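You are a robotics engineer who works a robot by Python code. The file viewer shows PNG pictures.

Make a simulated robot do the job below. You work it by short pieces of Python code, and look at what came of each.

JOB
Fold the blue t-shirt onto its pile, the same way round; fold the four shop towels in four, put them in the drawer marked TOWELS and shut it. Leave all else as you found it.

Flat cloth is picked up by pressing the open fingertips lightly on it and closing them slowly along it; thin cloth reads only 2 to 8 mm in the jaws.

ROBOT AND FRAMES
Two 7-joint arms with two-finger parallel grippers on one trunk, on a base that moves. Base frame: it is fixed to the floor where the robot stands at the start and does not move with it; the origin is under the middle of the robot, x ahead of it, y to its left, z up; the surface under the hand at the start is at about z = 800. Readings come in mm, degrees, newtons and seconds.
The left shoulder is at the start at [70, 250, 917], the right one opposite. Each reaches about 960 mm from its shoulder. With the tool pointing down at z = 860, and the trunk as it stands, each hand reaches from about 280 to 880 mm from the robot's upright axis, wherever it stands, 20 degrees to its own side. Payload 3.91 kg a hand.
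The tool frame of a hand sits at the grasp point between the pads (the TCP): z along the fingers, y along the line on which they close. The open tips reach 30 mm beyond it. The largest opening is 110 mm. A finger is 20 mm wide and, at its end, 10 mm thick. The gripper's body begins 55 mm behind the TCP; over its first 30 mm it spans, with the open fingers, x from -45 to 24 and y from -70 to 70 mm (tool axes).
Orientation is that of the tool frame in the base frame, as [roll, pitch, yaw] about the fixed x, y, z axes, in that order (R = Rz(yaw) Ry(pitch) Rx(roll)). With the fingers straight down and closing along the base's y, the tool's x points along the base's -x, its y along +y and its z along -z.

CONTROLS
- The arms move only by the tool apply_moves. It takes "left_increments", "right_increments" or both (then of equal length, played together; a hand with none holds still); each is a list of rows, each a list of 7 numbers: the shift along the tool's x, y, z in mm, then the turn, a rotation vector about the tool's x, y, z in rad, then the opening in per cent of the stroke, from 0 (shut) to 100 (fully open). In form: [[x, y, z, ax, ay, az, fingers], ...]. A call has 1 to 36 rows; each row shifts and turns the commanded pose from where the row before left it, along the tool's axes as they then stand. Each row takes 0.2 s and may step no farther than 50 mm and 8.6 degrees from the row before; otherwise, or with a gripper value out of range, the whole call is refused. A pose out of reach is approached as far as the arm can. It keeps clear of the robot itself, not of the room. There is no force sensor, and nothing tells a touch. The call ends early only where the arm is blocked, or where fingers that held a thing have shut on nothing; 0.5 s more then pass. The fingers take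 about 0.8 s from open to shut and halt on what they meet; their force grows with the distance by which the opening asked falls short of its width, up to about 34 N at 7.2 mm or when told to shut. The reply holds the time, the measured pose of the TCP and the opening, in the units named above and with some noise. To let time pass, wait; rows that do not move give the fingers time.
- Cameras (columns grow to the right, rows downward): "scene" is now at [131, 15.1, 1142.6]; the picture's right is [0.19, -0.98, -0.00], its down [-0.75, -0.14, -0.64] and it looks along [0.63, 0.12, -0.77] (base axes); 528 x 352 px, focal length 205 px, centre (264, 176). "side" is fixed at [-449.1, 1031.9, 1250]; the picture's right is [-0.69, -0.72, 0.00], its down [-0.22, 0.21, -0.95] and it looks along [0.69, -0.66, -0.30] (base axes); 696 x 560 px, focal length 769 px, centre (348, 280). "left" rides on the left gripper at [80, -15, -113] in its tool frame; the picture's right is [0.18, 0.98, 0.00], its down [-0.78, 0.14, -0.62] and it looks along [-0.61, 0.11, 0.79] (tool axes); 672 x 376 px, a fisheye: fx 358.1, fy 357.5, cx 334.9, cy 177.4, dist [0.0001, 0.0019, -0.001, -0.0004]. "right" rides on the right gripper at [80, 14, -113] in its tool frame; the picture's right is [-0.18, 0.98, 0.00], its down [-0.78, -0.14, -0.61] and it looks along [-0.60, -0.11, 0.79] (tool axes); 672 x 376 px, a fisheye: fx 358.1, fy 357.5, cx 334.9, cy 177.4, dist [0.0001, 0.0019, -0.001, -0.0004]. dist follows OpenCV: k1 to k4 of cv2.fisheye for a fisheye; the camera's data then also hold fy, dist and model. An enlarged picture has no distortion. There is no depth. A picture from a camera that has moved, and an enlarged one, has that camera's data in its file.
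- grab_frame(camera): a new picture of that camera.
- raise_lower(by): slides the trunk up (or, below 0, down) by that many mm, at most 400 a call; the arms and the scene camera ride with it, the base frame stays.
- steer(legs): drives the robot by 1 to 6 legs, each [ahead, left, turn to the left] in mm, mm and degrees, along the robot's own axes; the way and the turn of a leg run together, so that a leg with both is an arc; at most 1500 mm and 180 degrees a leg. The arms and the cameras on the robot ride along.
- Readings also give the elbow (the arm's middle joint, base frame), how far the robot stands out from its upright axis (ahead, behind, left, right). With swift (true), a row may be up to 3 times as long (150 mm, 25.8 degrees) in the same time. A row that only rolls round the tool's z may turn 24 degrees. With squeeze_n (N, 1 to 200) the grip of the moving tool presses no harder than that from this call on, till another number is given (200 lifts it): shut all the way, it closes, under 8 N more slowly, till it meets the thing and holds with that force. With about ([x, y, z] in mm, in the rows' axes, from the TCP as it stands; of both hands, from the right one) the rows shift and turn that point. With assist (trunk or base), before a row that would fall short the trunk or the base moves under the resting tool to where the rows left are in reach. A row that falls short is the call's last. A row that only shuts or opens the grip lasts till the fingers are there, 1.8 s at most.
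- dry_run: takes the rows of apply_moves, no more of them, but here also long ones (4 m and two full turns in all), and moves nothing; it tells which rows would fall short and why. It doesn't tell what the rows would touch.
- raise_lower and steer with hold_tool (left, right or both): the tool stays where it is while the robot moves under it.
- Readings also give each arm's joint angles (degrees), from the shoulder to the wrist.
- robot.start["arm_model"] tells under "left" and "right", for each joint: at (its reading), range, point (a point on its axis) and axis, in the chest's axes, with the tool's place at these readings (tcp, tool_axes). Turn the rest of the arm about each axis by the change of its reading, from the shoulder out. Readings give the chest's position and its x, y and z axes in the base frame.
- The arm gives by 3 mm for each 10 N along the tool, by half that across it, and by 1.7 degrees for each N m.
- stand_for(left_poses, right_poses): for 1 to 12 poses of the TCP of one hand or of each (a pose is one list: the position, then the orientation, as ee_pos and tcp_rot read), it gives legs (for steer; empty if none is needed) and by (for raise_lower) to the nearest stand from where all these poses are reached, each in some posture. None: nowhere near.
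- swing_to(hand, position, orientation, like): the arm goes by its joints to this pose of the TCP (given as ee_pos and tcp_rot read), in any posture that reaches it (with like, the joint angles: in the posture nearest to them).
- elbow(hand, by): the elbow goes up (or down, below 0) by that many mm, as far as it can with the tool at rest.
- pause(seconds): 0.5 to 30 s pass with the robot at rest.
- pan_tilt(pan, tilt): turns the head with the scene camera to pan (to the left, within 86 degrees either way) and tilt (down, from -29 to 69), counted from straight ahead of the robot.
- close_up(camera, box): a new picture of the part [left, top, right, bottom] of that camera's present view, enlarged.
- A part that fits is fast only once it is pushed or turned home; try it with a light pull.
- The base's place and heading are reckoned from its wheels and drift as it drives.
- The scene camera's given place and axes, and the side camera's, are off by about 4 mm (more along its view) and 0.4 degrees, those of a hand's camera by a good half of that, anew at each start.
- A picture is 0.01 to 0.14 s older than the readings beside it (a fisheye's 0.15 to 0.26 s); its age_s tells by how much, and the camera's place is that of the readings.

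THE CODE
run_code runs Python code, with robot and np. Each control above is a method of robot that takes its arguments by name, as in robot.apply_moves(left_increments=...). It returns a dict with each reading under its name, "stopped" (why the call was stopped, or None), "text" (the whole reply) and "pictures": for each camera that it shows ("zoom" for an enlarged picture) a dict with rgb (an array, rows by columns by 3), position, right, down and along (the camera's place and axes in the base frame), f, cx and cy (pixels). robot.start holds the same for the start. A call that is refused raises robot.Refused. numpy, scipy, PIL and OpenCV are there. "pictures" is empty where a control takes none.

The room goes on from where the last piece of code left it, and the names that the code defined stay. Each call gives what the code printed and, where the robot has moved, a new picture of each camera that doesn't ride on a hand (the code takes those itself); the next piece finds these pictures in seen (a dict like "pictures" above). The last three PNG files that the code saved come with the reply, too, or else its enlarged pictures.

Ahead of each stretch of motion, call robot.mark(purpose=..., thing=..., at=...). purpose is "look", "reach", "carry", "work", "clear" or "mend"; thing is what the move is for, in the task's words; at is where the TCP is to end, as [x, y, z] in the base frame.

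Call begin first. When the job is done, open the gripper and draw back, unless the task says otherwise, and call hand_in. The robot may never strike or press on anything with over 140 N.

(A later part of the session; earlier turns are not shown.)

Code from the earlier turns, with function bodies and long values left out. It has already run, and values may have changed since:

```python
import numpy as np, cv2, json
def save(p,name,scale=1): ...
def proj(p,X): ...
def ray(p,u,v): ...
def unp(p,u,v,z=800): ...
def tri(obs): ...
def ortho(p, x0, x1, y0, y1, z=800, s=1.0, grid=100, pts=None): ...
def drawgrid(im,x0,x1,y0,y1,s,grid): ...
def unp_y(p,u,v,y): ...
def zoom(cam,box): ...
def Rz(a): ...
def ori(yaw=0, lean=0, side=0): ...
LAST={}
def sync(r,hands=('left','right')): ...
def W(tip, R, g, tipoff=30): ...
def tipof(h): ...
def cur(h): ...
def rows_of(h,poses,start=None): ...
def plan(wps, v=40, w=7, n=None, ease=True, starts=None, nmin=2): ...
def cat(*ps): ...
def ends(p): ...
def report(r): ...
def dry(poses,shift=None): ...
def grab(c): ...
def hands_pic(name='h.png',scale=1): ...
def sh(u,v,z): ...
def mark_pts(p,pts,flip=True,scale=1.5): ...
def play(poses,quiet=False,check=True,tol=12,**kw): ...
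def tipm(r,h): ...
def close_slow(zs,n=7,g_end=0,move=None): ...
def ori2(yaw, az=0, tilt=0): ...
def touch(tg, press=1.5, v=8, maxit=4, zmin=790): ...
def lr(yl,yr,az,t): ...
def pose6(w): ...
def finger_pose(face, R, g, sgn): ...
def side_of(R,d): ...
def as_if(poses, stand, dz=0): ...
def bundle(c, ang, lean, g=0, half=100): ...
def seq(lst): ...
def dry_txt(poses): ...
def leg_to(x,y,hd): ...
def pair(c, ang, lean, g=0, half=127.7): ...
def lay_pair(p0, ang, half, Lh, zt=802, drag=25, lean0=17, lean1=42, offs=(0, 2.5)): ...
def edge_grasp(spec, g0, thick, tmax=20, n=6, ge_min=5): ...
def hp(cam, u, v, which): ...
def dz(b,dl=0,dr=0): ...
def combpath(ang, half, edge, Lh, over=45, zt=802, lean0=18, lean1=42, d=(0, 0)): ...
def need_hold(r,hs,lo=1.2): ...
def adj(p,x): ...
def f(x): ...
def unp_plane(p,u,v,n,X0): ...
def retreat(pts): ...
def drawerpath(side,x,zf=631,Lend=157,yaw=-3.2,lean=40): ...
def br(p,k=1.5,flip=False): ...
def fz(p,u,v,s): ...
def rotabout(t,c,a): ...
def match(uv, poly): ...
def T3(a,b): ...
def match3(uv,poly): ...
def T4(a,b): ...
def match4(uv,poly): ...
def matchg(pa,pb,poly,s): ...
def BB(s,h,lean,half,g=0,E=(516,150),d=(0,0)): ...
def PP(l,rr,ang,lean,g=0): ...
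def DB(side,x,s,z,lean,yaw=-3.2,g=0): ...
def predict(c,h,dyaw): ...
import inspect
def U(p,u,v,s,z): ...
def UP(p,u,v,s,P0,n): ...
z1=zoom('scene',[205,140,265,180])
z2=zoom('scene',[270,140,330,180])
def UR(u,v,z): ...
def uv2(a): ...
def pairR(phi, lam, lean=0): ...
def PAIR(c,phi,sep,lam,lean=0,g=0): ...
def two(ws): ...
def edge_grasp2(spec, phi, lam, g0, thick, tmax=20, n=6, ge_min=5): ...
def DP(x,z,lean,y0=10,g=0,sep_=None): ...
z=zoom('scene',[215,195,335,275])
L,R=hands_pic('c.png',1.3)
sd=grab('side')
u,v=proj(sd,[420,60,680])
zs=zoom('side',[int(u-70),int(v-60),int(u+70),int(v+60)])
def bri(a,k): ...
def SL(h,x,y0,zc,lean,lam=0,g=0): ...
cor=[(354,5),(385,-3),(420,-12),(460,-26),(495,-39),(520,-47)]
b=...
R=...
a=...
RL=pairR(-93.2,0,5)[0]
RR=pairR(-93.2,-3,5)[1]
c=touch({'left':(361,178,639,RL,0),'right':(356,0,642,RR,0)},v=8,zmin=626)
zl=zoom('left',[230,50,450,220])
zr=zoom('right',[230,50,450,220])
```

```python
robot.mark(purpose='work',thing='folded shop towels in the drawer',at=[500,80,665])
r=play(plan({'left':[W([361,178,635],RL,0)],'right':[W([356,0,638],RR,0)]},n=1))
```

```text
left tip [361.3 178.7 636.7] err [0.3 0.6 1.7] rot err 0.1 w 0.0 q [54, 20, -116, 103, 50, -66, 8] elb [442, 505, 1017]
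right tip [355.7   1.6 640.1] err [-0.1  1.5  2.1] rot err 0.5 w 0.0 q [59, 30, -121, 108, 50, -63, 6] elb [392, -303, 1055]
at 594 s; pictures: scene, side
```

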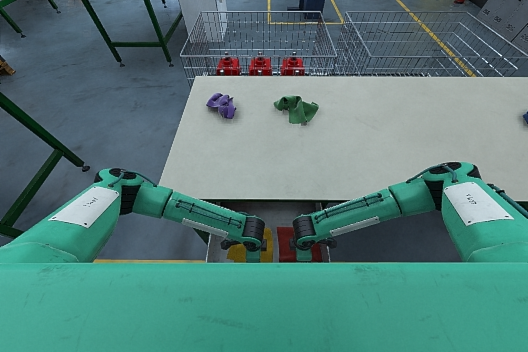

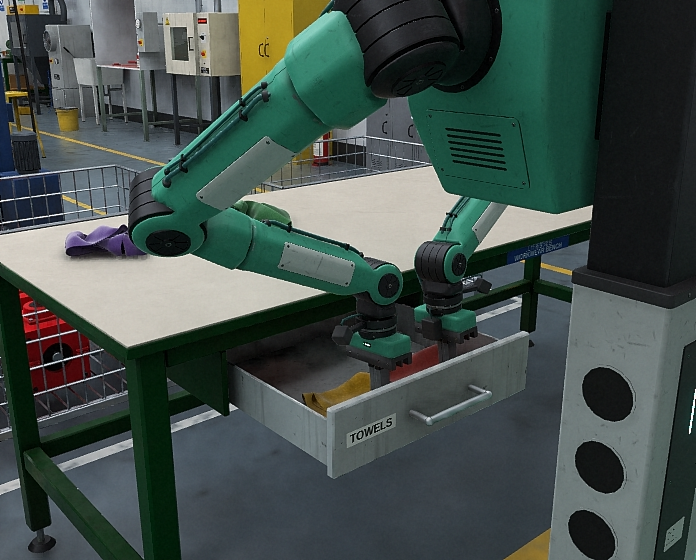

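```python
zL,zR=634.3,637.3
b=plan({'left':[SL('left',x+4,178,zL,l) for x,l in cor[1:3]],'right':[SL('right',x,0,zR,l,-3) for x,l in cor[1:3]]},v=14,w=4)
play(b)
zl=zoom('left',[130,0,550,260]);zr=zoom('right',[130,0,550,260])
save(np.hstack([br(zl,1.9,True),br(zr,1.9,True)]),'c.png',1.1)
```

```text
left tip [424.8 174.8 636.8] err [0.9 0.5 1. ] rot err 0.4 w 0.0 q [55, 20, -117, 102, 33, -68, 16] elb [447, 501, 1020]
right tip [420.3  -2.2 640.9] err [0.4 1.3 2. ] rot err 0.4 w 0.0 q [59, 31, -121, 108, 31, -66, 15] elb [391, -303, 1053]
at 595 s; pictures: scene, side, c.png
```

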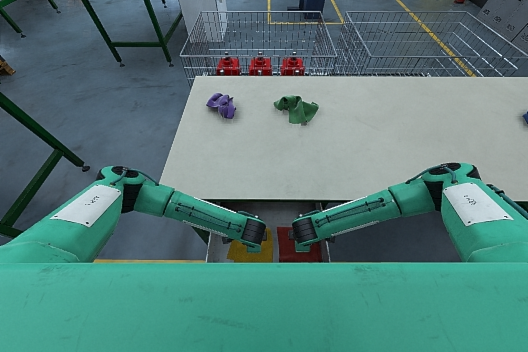

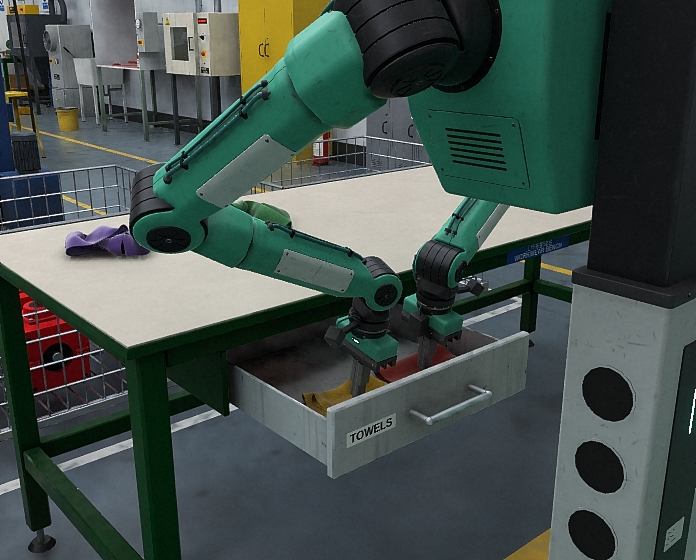

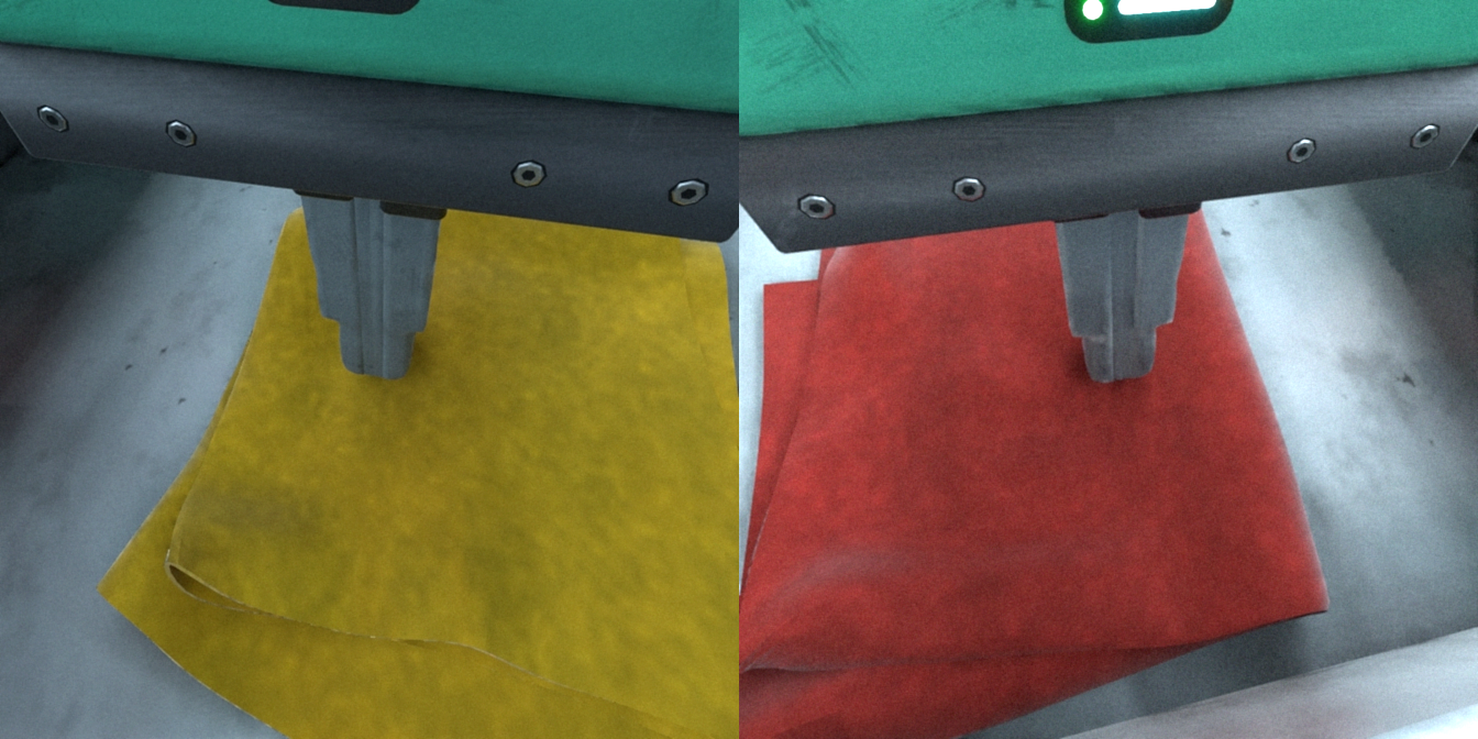

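```python
print('inner corner',tri([fz(L,513,409,1.3),fz(R,357,855-488.8,1.3)]), tri([fz(L,513,409,1.3),fz(zr,764-739.2,284,1.1)]))
z1=zoom('left',[280,70,400,170]);z2=zoom('right',[280,70,400,170])
save(np.hstack([br(z1,1.9,True),br(z2,1.9,True)]),'c.png',1.0)
sd=grab('side');u,v=proj(sd,[430,100,650]);zs=zoom('side',[int(u-58),int(v-46),int(u+58),int(v+46)]);save(br(zs,1.8),'b.png',1.3)
```

```text
Traceback (most recent call last):
  File "code203", line 1, in <module>
    print('inner corner',tri([fz(L,513,409,1.3),fz(R,357,855-488.8,1.3)]), tri([fz(L,513,409,1.3),fz(zr,764-739.2,284,1.1)]))
                                                ~~^^^^^^^^^^^^^^^^^^^^^
  File "code99", line 2, in fz
    H,Wd=p['rgb'].shape[:2];return (p,Wd-u/s,H-v/s)
         ~^^^^^^^
TypeError: Single rotation is not subscriptable.
at 595 s; pictures: none, as the robot has not moved
```

```python
print(tri([fz(L,513,409,1.3),fz(zr,764-739.2,284,1.1)]))
z1=zoom('left',[280,70,400,170]);z2=zoom('right',[280,70,400,170])
save(np.hstack([br(z1,1.9,True),br(z2,1.9,True)]),'c.png',1.0)
sd=grab('side');u,v=proj(sd,[430,100,650]);zs=zoom('side',[int(u-58),int(v-46),int(u+58),int(v+46)]);save(br(zs,1.8),'b.png',1.3)
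```

```text
(array([313.86233938,  43.67604975, 631.30153449]), [1.69010186319189, 1.6901018631918125])
at 595 s; pictures: c.png, b.png
```

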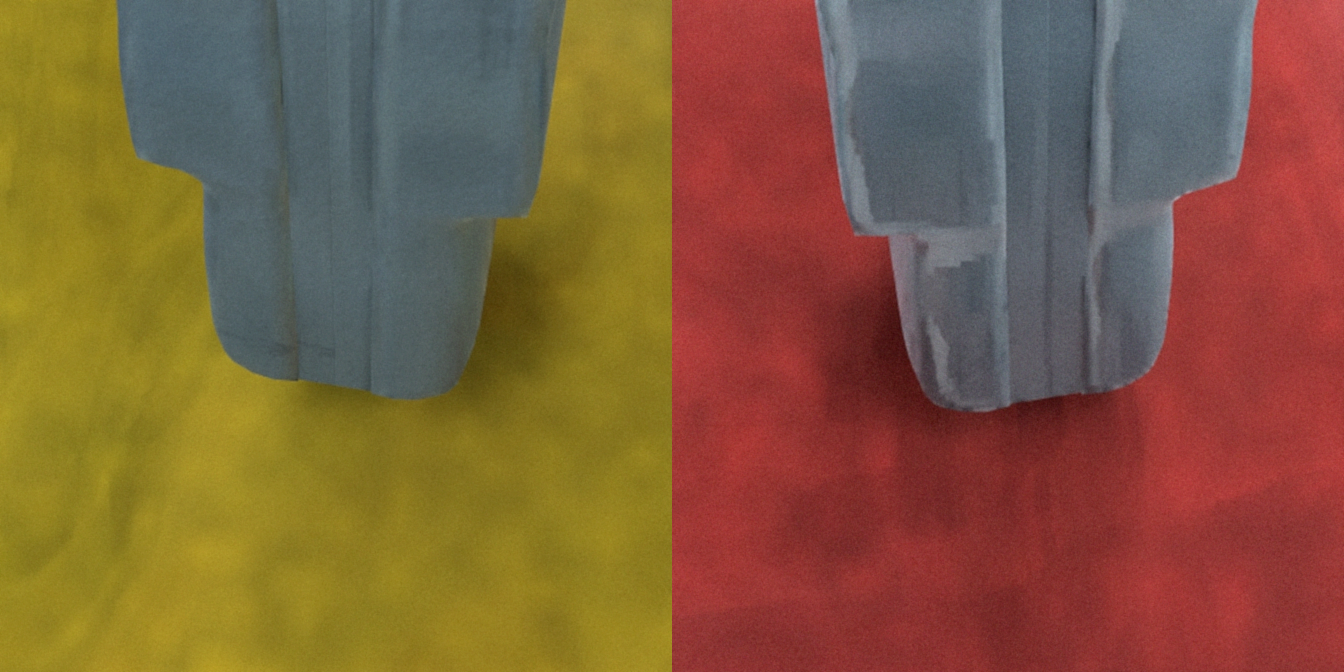

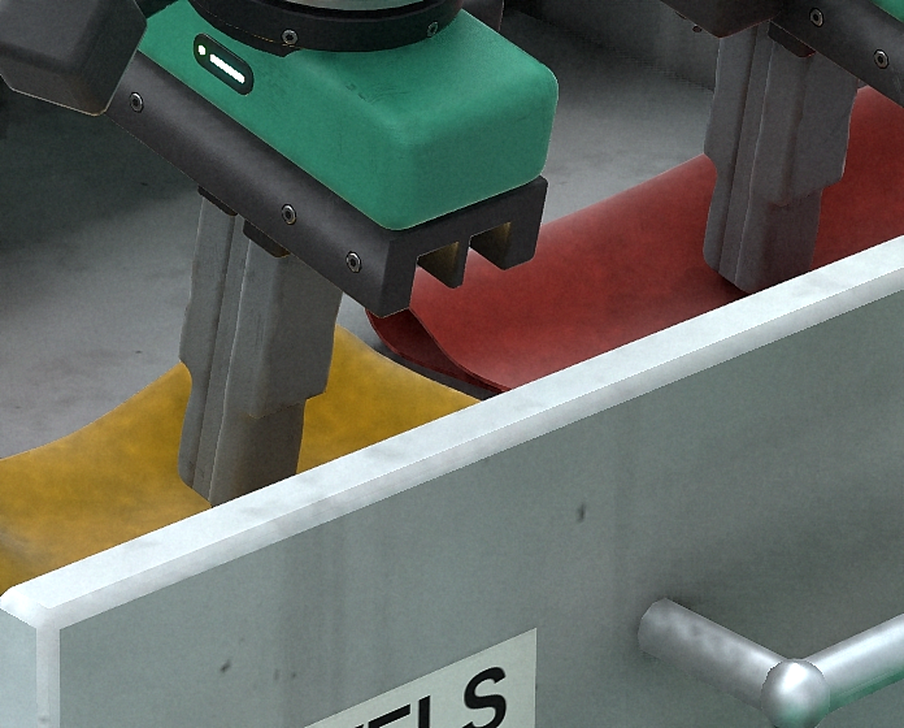

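```python
robot.mark(purpose='mend',thing='folded shop towels in the drawer',at=[360,90,660])
b=plan({'left':[SL('left',389,178,641,-3),W([361,178,636],RL,0)],'right':[SL('right',385,0,644,-3,-3),W([356,0,639],RR,0)]},v=22,w=6)
r=play(b)
e0={h:tipm(r,h)[2]-tipof(h)[2] for h in ('left','right')}
r=play(plan({'left':[W([361,178,631],RL,0)],'right':[W([356,0,634],RR,0)]},n=2))
z1=zoom('left',[250,50,430,190]);z2=zoom('right',[250,50,430,190])
save(np.hstack([br(z1,1.9,True),br(z2,1.9,True)]),'c.png',1.0)
```

```text
left tip [362.3 179.1 636.9] err [1.3 1.  0.9] rot err 0.1 w 0.0 q [55, 20, -116, 103, 50, -66, 8] elb [444, 505, 1019]
right tip [356.3   1.8 640.9] err [0.3 1.9 1.9] rot err 0.1 w 0.0 q [59, 30, -121, 109, 49, -63, 6] elb [393, -302, 1056]
left tip [361.5 178.6 632. ] err [0.5 0.5 1. ] rot err 0.1 w 0.0 q [54, 20, -116, 102, 50, -65, 8] elb [442, 504, 1016]
right tip [356.3   1.7 635.6] err [0.3 1.7 1.6] rot err 0.1 w 0.0 q [59, 30, -122, 108, 49, -62, 6] elb [392, -300, 1053]
at 598 s; pictures: scene, side, c.png
```

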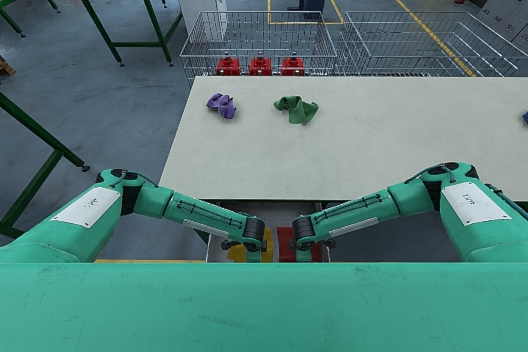

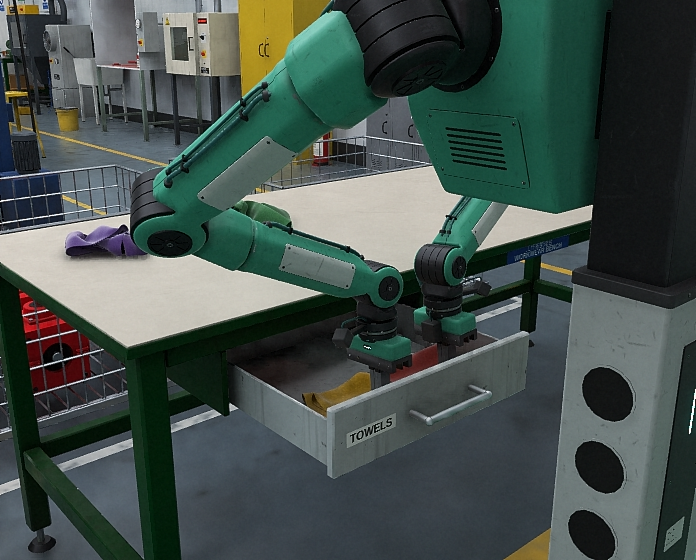

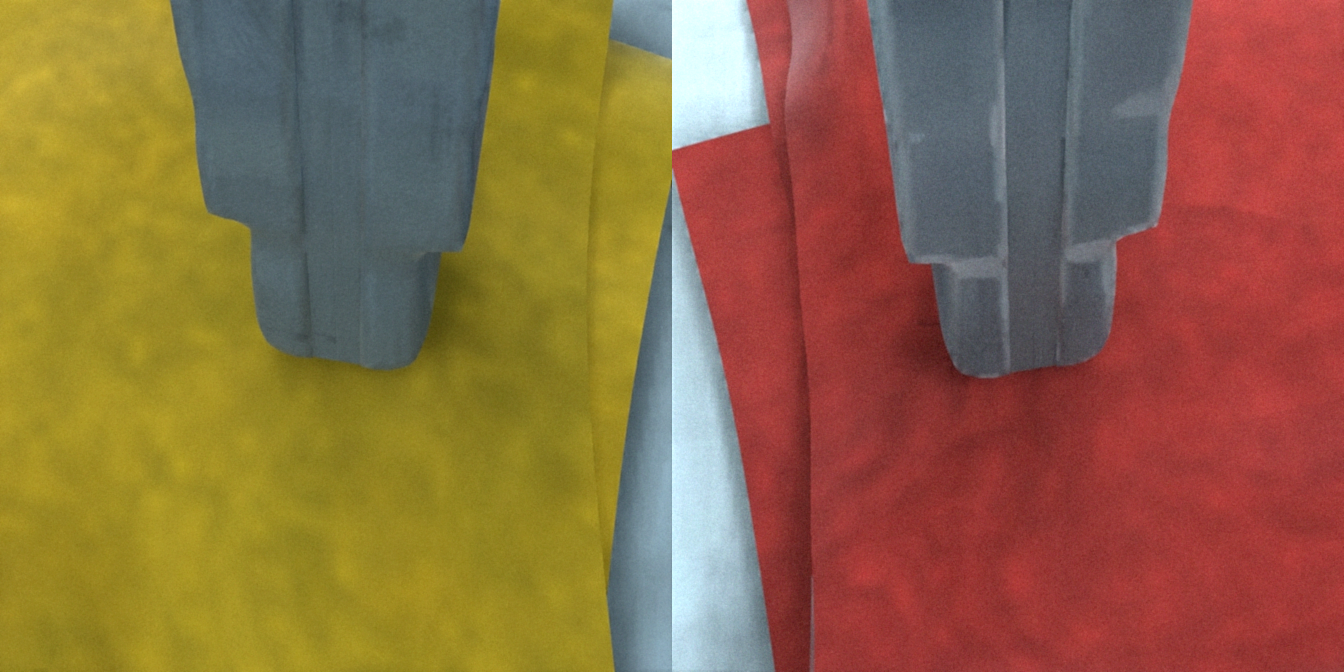

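```python
zz={'left':631.,'right':634.};e0={'left':1.0,'right':1.7};done={h:False for h in zz}
for it in range(3):
    for h in zz:
        if not done[h]: zz[h]-=3
    r=play(plan({'left':[W([361,178,zz['left']],RL,0)],'right':[W([356,0,zz['right']],RR,0)]},n=1))
    for h in zz: done[h]=tipm(r,h)[2]-zz[h]>e0[h]+0.7
    if all(done.values()): break
print(zz,done)
z1=zoom('left',[250,50,430,190]);z2=zoom('right',[250,50,430,190])
save(np.hstack([br(z1,1.9,True),br(z2,1.9,True)]),'c.png',1.0)
```

```text
left tip [362.1 179.1 630.1] err [1.1 1.  2.1] rot err 0.1 w 0.0 q [54, 20, -116, 102, 50, -65, 8] elb [441, 504, 1015]
right tip [356.1   1.4 633.8] err [0.  1.4 2.8] rot err 0.1 w 0.0 q [58, 30, -122, 108, 49, -62, 6] elb [392, -300, 1052]
{'left': 628.0, 'right': 631.0} {'left': np.True_, 'right': np.True_}
at 599 s; pictures: scene, side, c.png
```

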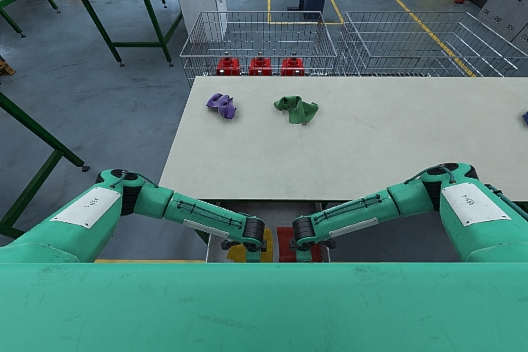

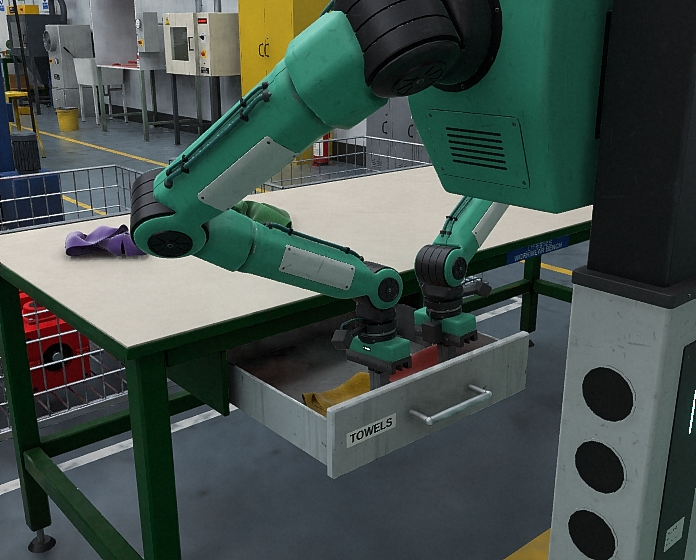

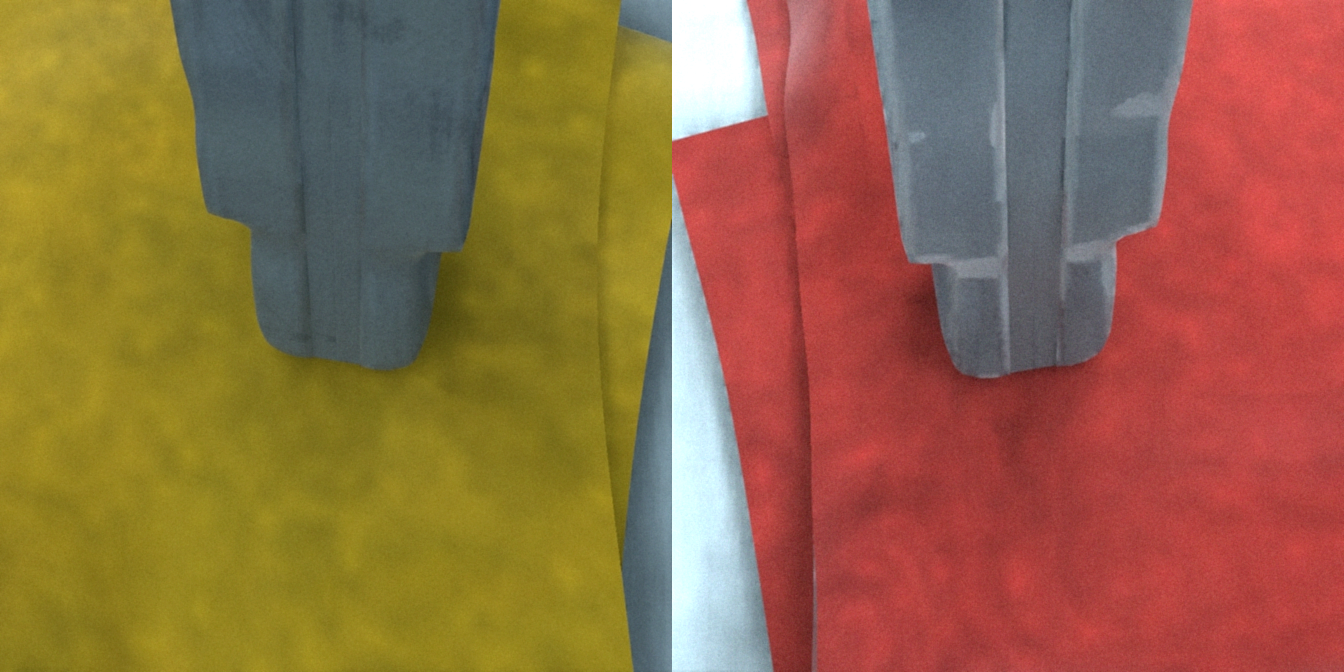

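```python
robot.mark(purpose='work',thing='folded shop towels in the drawer',at=[500,80,655])
zL,zR=626.8,629.8
b=plan({'left':[SL('left',x+4,178,zL,l) for x,l in cor[1:3]],'right':[SL('right',x,0,zR,l,-3) for x,l in cor[1:3]]},v=14,w=4)
play(b)
zl=zoom('left',[130,0,550,260]);zr=zoom('right',[130,0,550,260])
save(np.hstack([br(zl,1.9,True),br(zr,1.9,True)]),'c.png',1.1)
```

```text
left tip [424.4 174.6 631.1] err [0.4 0.4 2.8] rot err 0.2 w 0.0 q [55, 19, -118, 101, 32, -68, 16] elb [446, 498, 1019]
right tip [419.3  -1.7 635.4] err [-0.7  1.9  4. ] rot err 0.1 w 0.0 q [59, 30, -122, 107, 30, -65, 16] elb [393, -298, 1052]
at 601 s; pictures: scene, side, c.png
```

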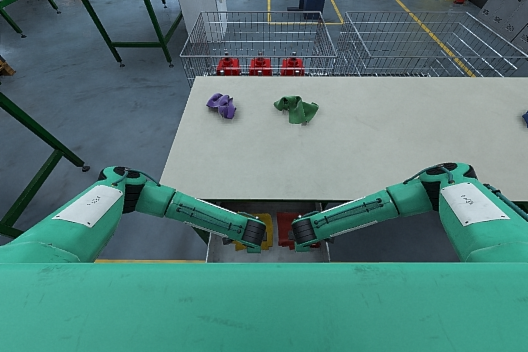

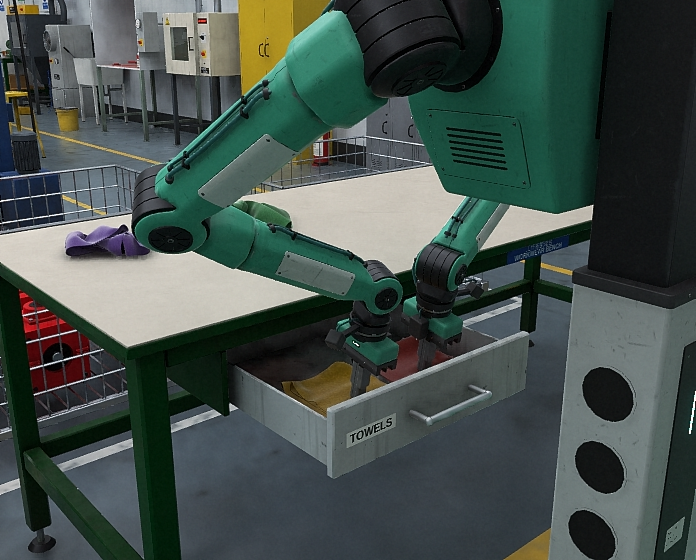

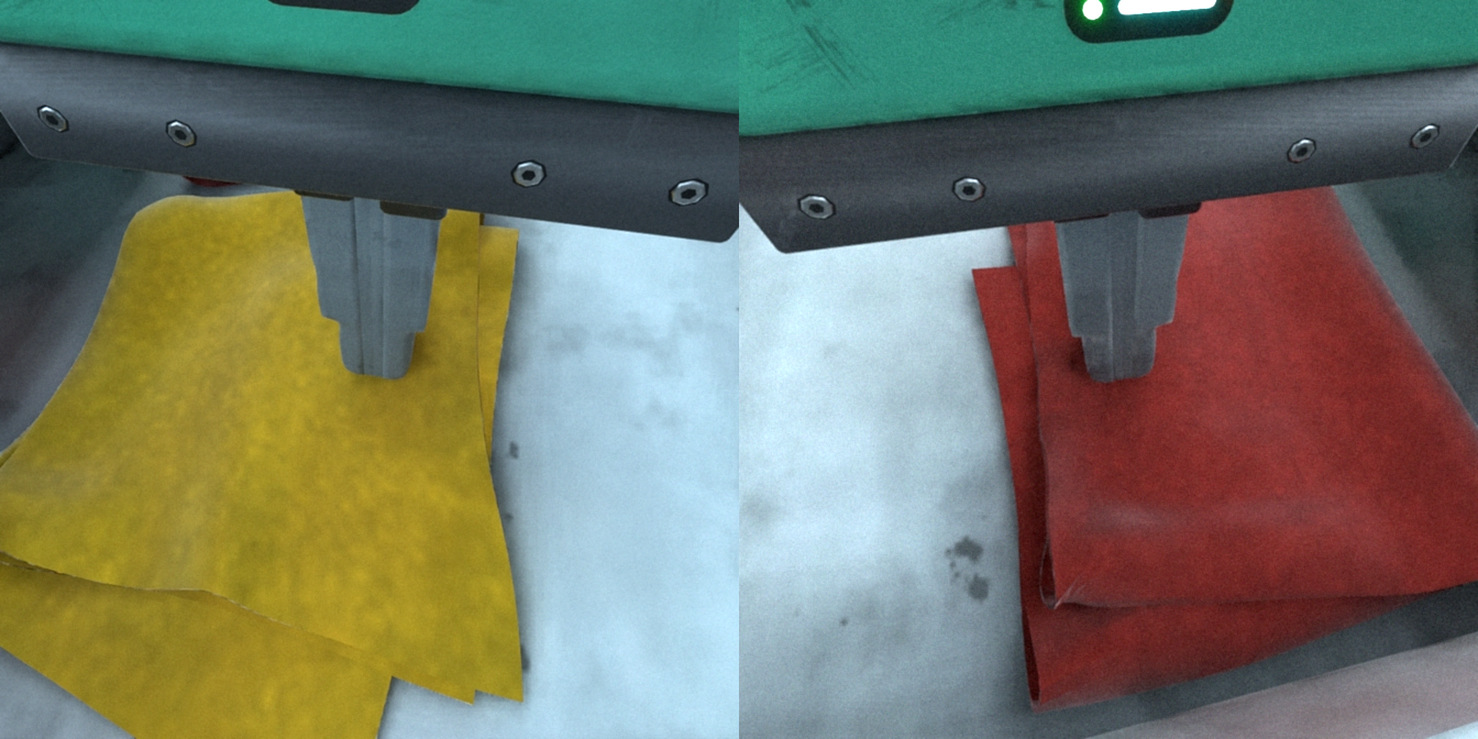

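```python
zL,zR=626.8,630.3
cor2=[(460,-26),(495,-39),(522,-47)]
b=plan({'left':[SL('left',x+6,178,zL,l) for x,l in cor2],'right':[SL('right',x-1,2,zR,l,-3) for x,l in cor2]},v=16,w=4.5)
play(b)
zl=zoom('left',[130,0,550,260]);zr=zoom('right',[130,0,550,260])
save(np.hstack([br(zl,2.2,True),br(zr,2.2,True)]),'c.png',1.1)
```

```text
left tip [527.2 169.1 636.3] err [-0.8  0.8  4.1] rot err 0.3 w 0.0 q [52, 16, -122, 93, -5, -77, 31] elb [434, 477, 996]
right tip [520.4  -5.1 640.5] err [-0.6  2.2  4.7] rot err 0.2 w 0.0 q [53, 26, -123, 98, -8, -76, 32] elb [381, -277, 1017]
at 603 s; pictures: scene, side, c.png
```

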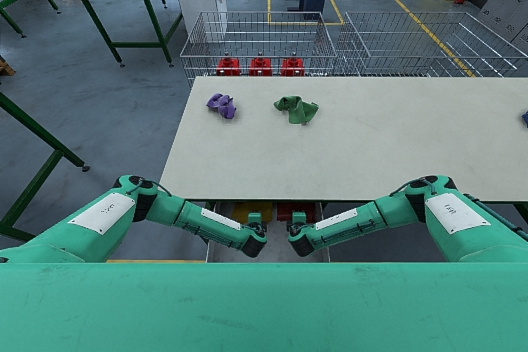

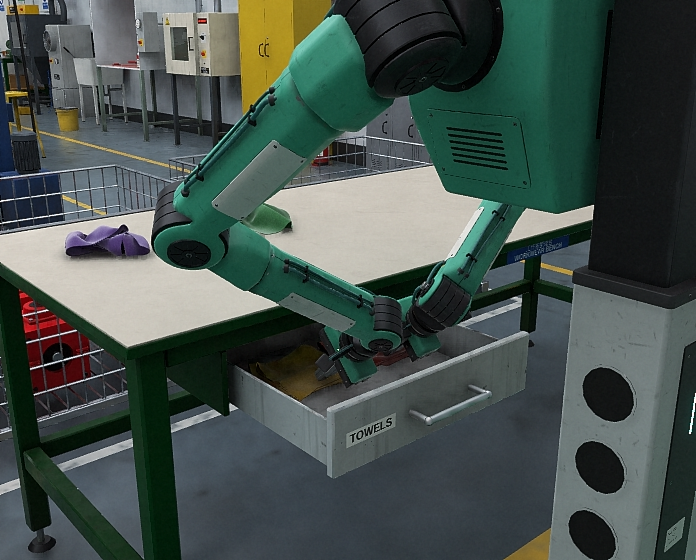

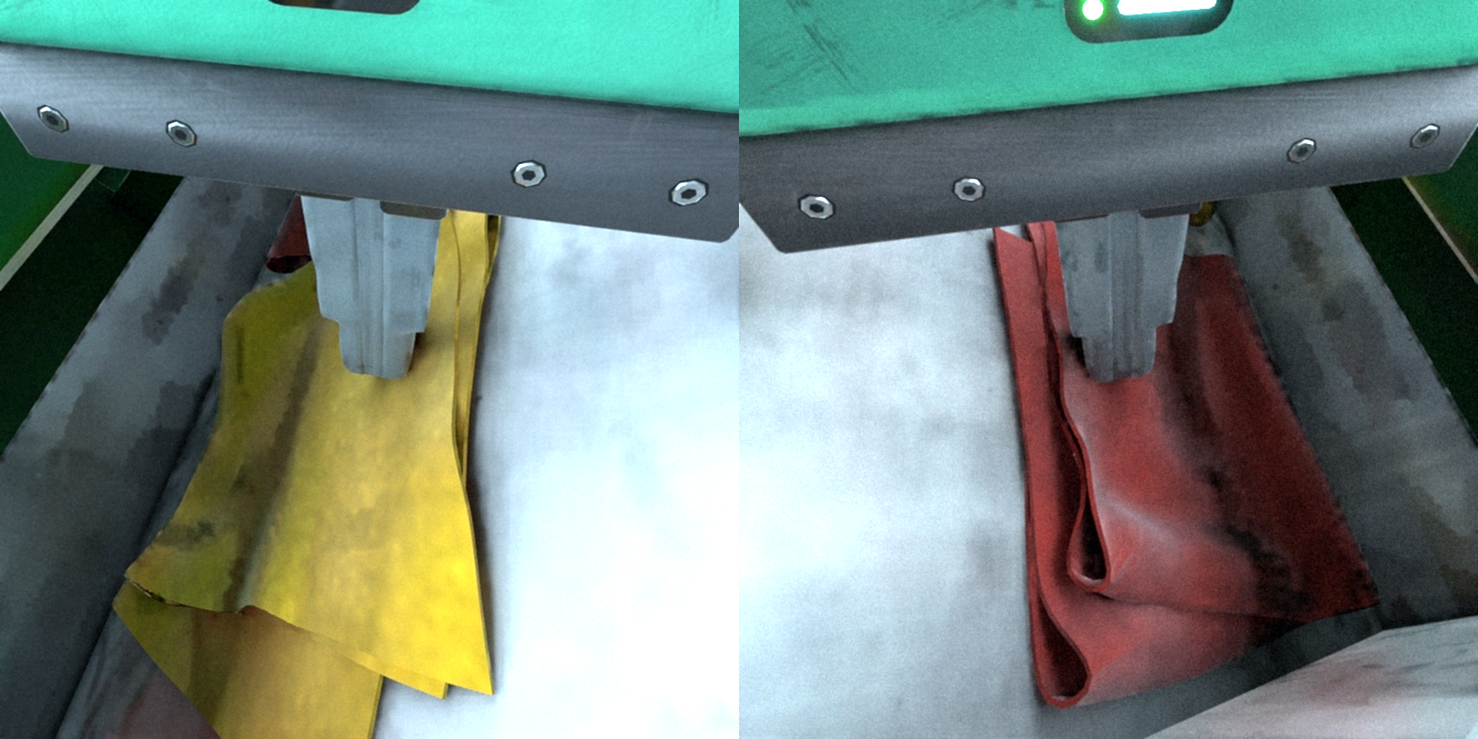

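```python
zg=zoom('scene',[268,85,326,131]);zp=zoom('scene',[196,85,248,125])
save(np.vstack([br(zg,1.5),br(zp,1.5)]),'a.png',1.8)
sd=grab('side')
u,v=proj(sd,[1000,-60,820]);zsg=zoom('side',[int(u-58),int(v-46),int(u+58),int(v+46)]);save(br(zsg,1.5),'b.png',1.3)
u,v=proj(sd,[1020,340,820]);zsp=zoom('side',[int(u-58),int(v-46),int(u+58),int(v+46)]);save(br(zsp,1.5),'c.png',1.3)
print(LAST['robot x, y, heading'],zg['position'])
```

```text
[46.9, 154.0, -3.0] [ 171.9  147.4 1464.2]
at 603 s; pictures: a.png, b.png, c.png
```

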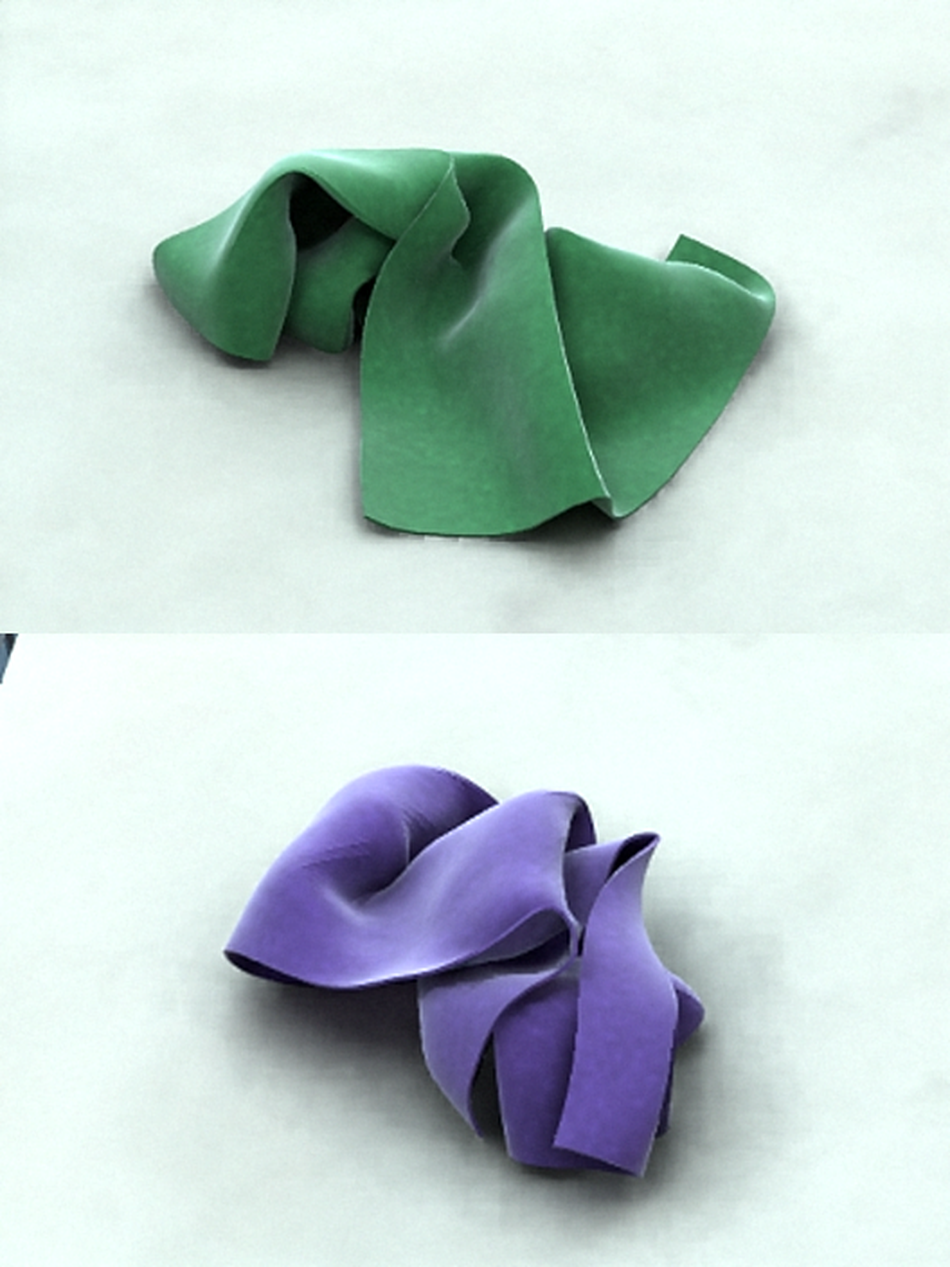

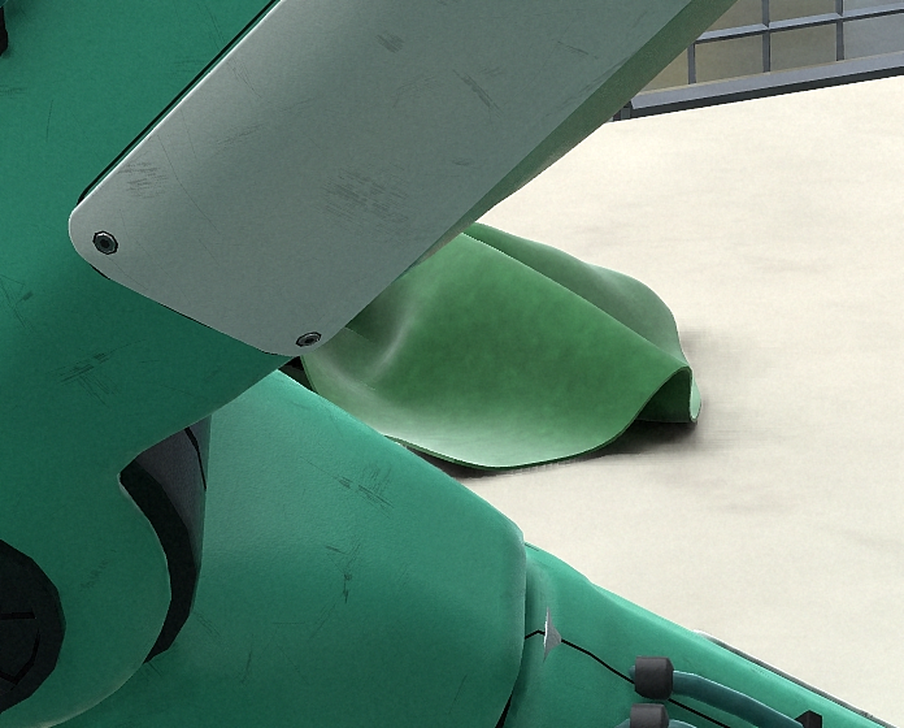

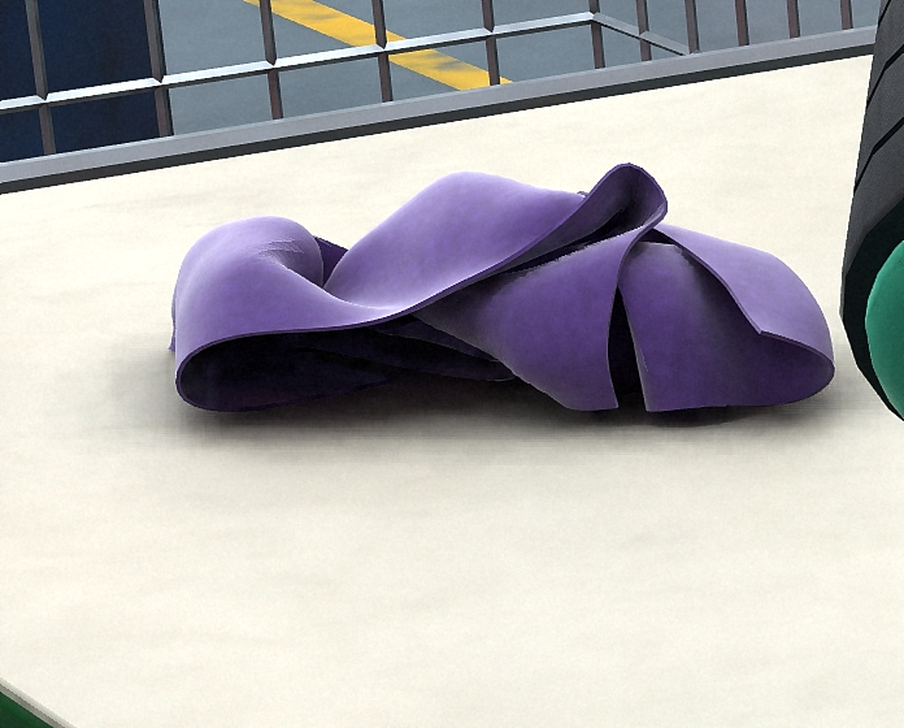

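```python
for yy in (200,230,260):
    d=ray(sd,560,430);t=(yy-sd['position'][1])/d[1];print('column edge',(sd['position']+t*d).round(0))
print([ (k,v) for k,v in LAST.items() if k not in('text','pictures')])
for nm,(u,v) in dict(A=(365,517),e1=(420,533),e2=(500,534),e3=(560,512),s1=(360,400),s2=(372,295),B=(682,235)).items(): print(nm,unp(zg,u/1.8,v/1.8,804).round(1))
print('P1',tri([(zp,555/1.8,(1145-633.6)/1.8),(zsp,762/1.3,332/1.3)]))
print('P2',tri([(zp,482/1.8,(1140-633.6)/1.8),(zsp,617/1.3,408/1.3)]))
print('P3',tri([(zp,508/1.8,(1157-633.6)/1.8),(zsp,647/1.3,410/1.3)]))
```

```text
column edge [ 17. 200. 749.]
column edge [  0. 230. 767.]
column edge [-16. 260. 785.]
[('stopped', None), ('time_s', 603.2), ('left_ee_pos', [505.3, 170.3, 656.8]), ('left_tcp_rot', [133.0, -0.2, 86.6]), ('left_gripper_width', 0.0), ('left_joint angles', [51.5, 15.8, -121.9, 92.6, -4.7, -76.7, 31.4]), ('left_elbow', [434.0, 477.0, 996.0]), ('right_ee_pos', [498.6, -2.3, 660.9]), ('right_tcp_rot', [-132.8, -2.0, -95.5]), ('right_gripper_width', 0.0), ('right_joint angles', [52.9, 26.5, -123.3, 98.4, -7.9, -75.8, 32.5]), ('right_elbow', [381.0, -277.0, 1017.0]), ('trunk travel left (down, up)', [-681.0, 259.0]), ('robot x, y, heading', [46.9, 154.0, -3.0]), ('stands out', [480.0, 290.0, 420.0, 500.0]), ('chest position', [50.2, 154.0, 1246.2]), ('chest axes', [[0.9986, -0.0524, -0.0016], [0.0524, 0.9986, 0.0002], [0.0016, -0.0003, 1.0]]), ('head pan, tilt', [0.0, 56.1]), ('left hand out of reach, approached as far as the arm can', 'row 7 (row 7: joint 4 at its end (1 is at the shoulder); short by 7.0 mm and 0.0 degrees)'), ("left joints allow a turn about the tool's z of", [220.0, -220.0]), ("right joints allow a turn about the tool's z of", [240.0, -220.0]), ('stopped in row 5 (left hand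)', 'the held thing left the tool; the commanded pose is now the measured one'), ('stopped in row 6 (left hand)', 'the held thing left the tool; the commanded pose is now the measured one')]
A [909.6  -9.  804. ]
e1 [900.7 -26.7 804. ]
e2 [898.8 -53.7 804. ]
e3 [908.5 -75.7 804. ]
s1 [969.5 -14.5 804. ]
s2 [1026.7  -25.8  804. ]
B [1055.1 -144.8  804. ]
P1 (array([944.22988977, 284.12057891, 828.82514862]), [9.14300423644676, 9.143004236446949])
P2 (array([974.83014942, 311.3024901 , 806.66927013]), [9.608478742216205, 9.608478742215944])
P3 (array([970.24745547, 304.18549403, 804.92273354]), [10.769501991511119, 10.769501991511223])
at 603 s; pictures: none, as the robot has not moved
```

```python
def HW(h,x,y,z,lean,g=0,lam=0): return W([x,y,z],pairR(-93.2,lam,lean)[0 if h=='left' else 1],g)
robot.mark(purpose='clear',thing='folded shop towels in the drawer',at=[440,80,850])
a=plan({'left':[HW('left',508,170,660,-45),HW('left',468,172,705,-33),HW('left',450,170,790,-22,10),HW('left',530,150,880,-12,25),W([775,97,880],ori2(-96,135,8),40)],
        'right':[HW('right',502,-6,664,-45,0,-3),HW('right',462,-6,708,-33),HW('right',440,-15,790,-22,8,6),HW('right',440,-50,870,-8,18,22),HW('right',450,-70,930,0,28,42)]},v=38,w=7)
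print(len(a['left']));r=play(a)
```

```text
17
left tip [776.3  96.9 879.8] err [ 1.5 -0.1 -0.2] rot err 0.3 w 40.0 q [76, 6, -89, 57, 78, -74, -42] elb [520, 406, 1154]
right tip [450.7 -68.9 930.8] err [0.6 1.  0.7] rot err 0.5 w 27.8 q [90, 72, -117, 126, 109, -37, -55] elb [223, -482, 1237]
at 608 s; pictures: scene, side
```

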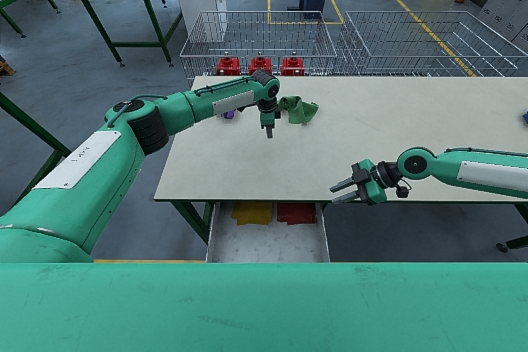

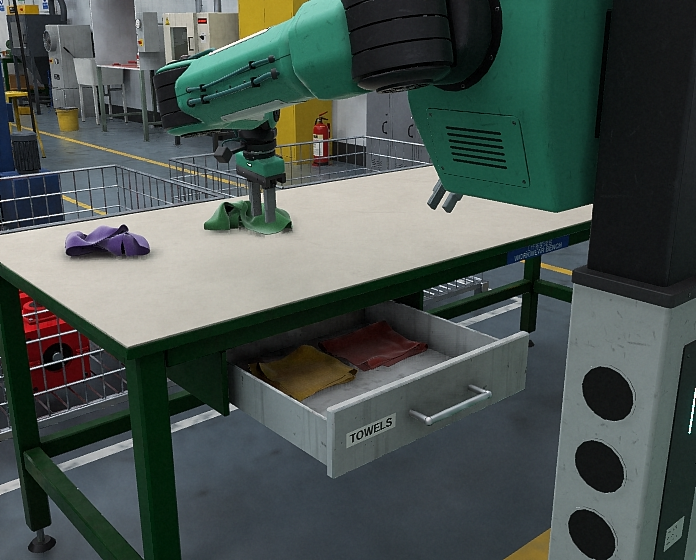

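```python
sd=grab('side');u,v=proj(sd,[560,110,640]);zs=zoom('side',[int(u-110),int(v-70),int(u+110),int(v+70)]);save(br(zs,2.0),'b.png',1.5)
z=zoom('scene',[220,190,330,240]);save(bri(ortho(z,440,680,-130,330,z=630,s=2.2,grid=50),2.0),'a.png')
L=grab('left');u,v=proj(L,[950,-50,810]);print(u,v)
zl=zoom('left',[int(max(u-90,0)),int(max(v-70,0)),int(min(u+90,672)),int(min(v+70,376))]);save(br(zl,1.4,True),'c.png',1.3)
```

```text
489.6437571260914 211.71689823586362
at 608 s; pictures: b.png, a.png, c.png
```

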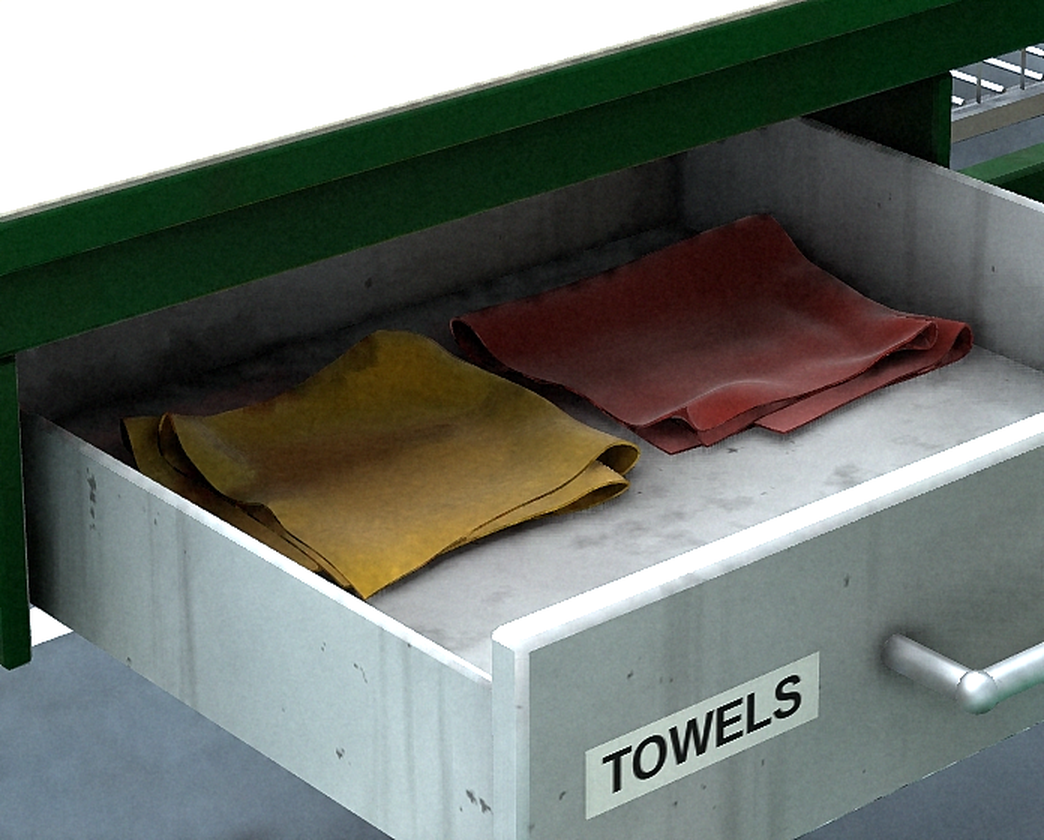

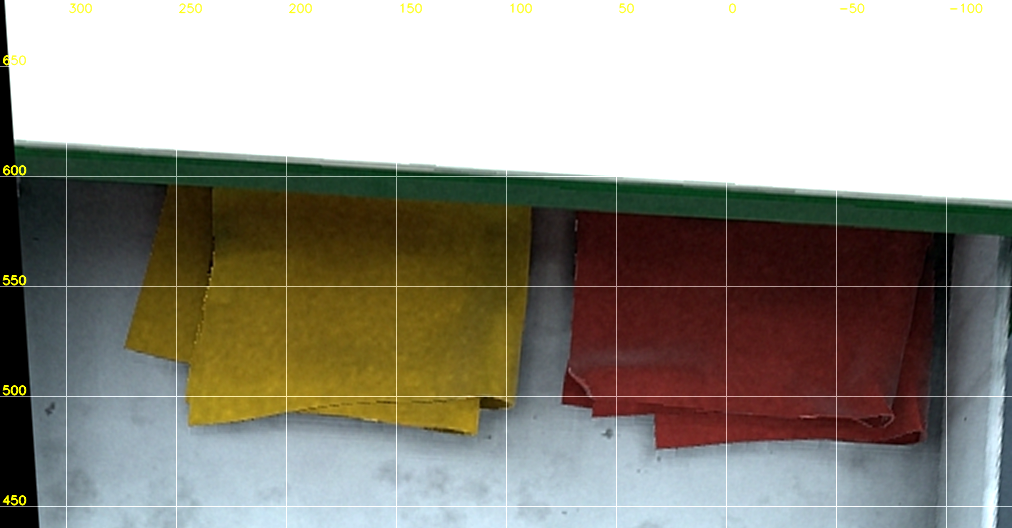

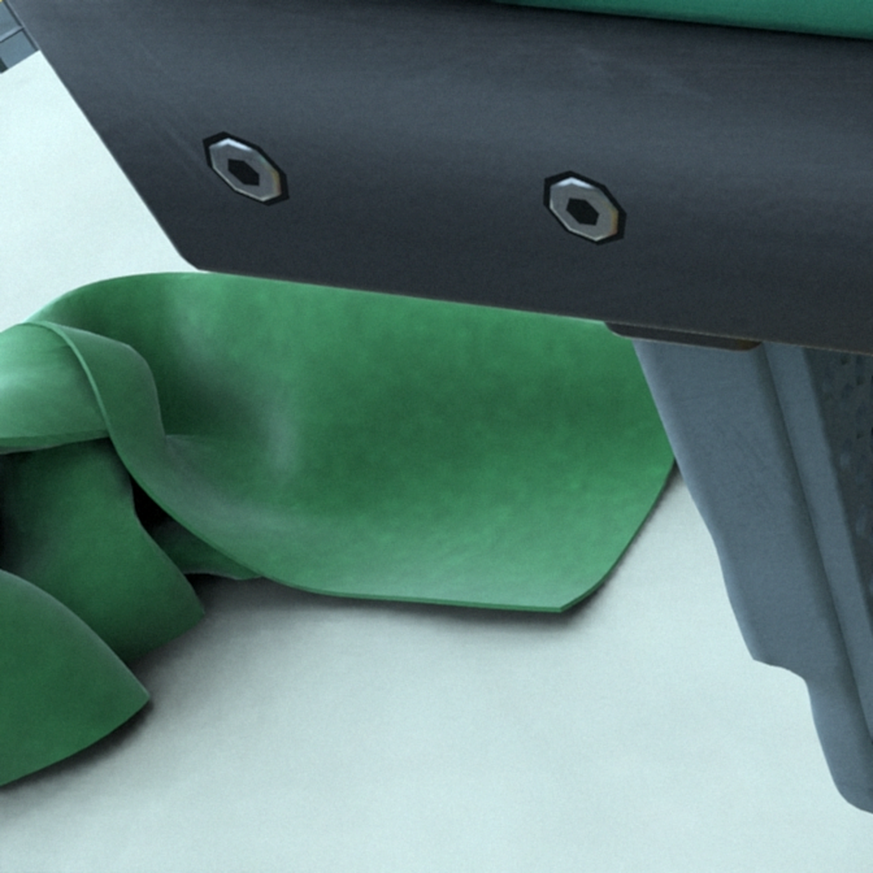

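```python
print(tri([(zg,365/1.8,517/1.8),fz(zl,562,608,1.3)]))
def ride(leg):
    # steer and carry the commanded poses along
    x0,y0,h0=LAST['robot x, y, heading']
    r=robot.steer(legs=[leg]);LAST.update(r);sync(r);report(r);print(r['robot x, y, heading'],r['stopped']);return r
robot.mark(purpose='reach',thing='green shop towel',at=[913,-27,910])
r=ride(leg_to(184,30,-3))
zl=zoom('left',[200,20,480,230]);save(br(zl,1.4,True),'c.png',1.3)
```

```text
(array([925.02171824, -12.58972221, 792.39231487]), [1.747738644536964, 1.7477386445369523])
left tip [909.1 -26.1 880.3] err [0. 0. 0.] rot err 0.0 w 40.0 q [76, 7, -89, 57, 78, -74, -42] elb [654, 283, 1154]
right tip [ 582.9 -191.5  931.5] err [0. 0. 0.] rot err 0.0 w 27.8 q [90, 72, -117, 127, 109, -37, -55] elb [356, -605, 1237]
[180.5, 31.4, -3.2] None
at 610 s; pictures: scene, side, c.png
```

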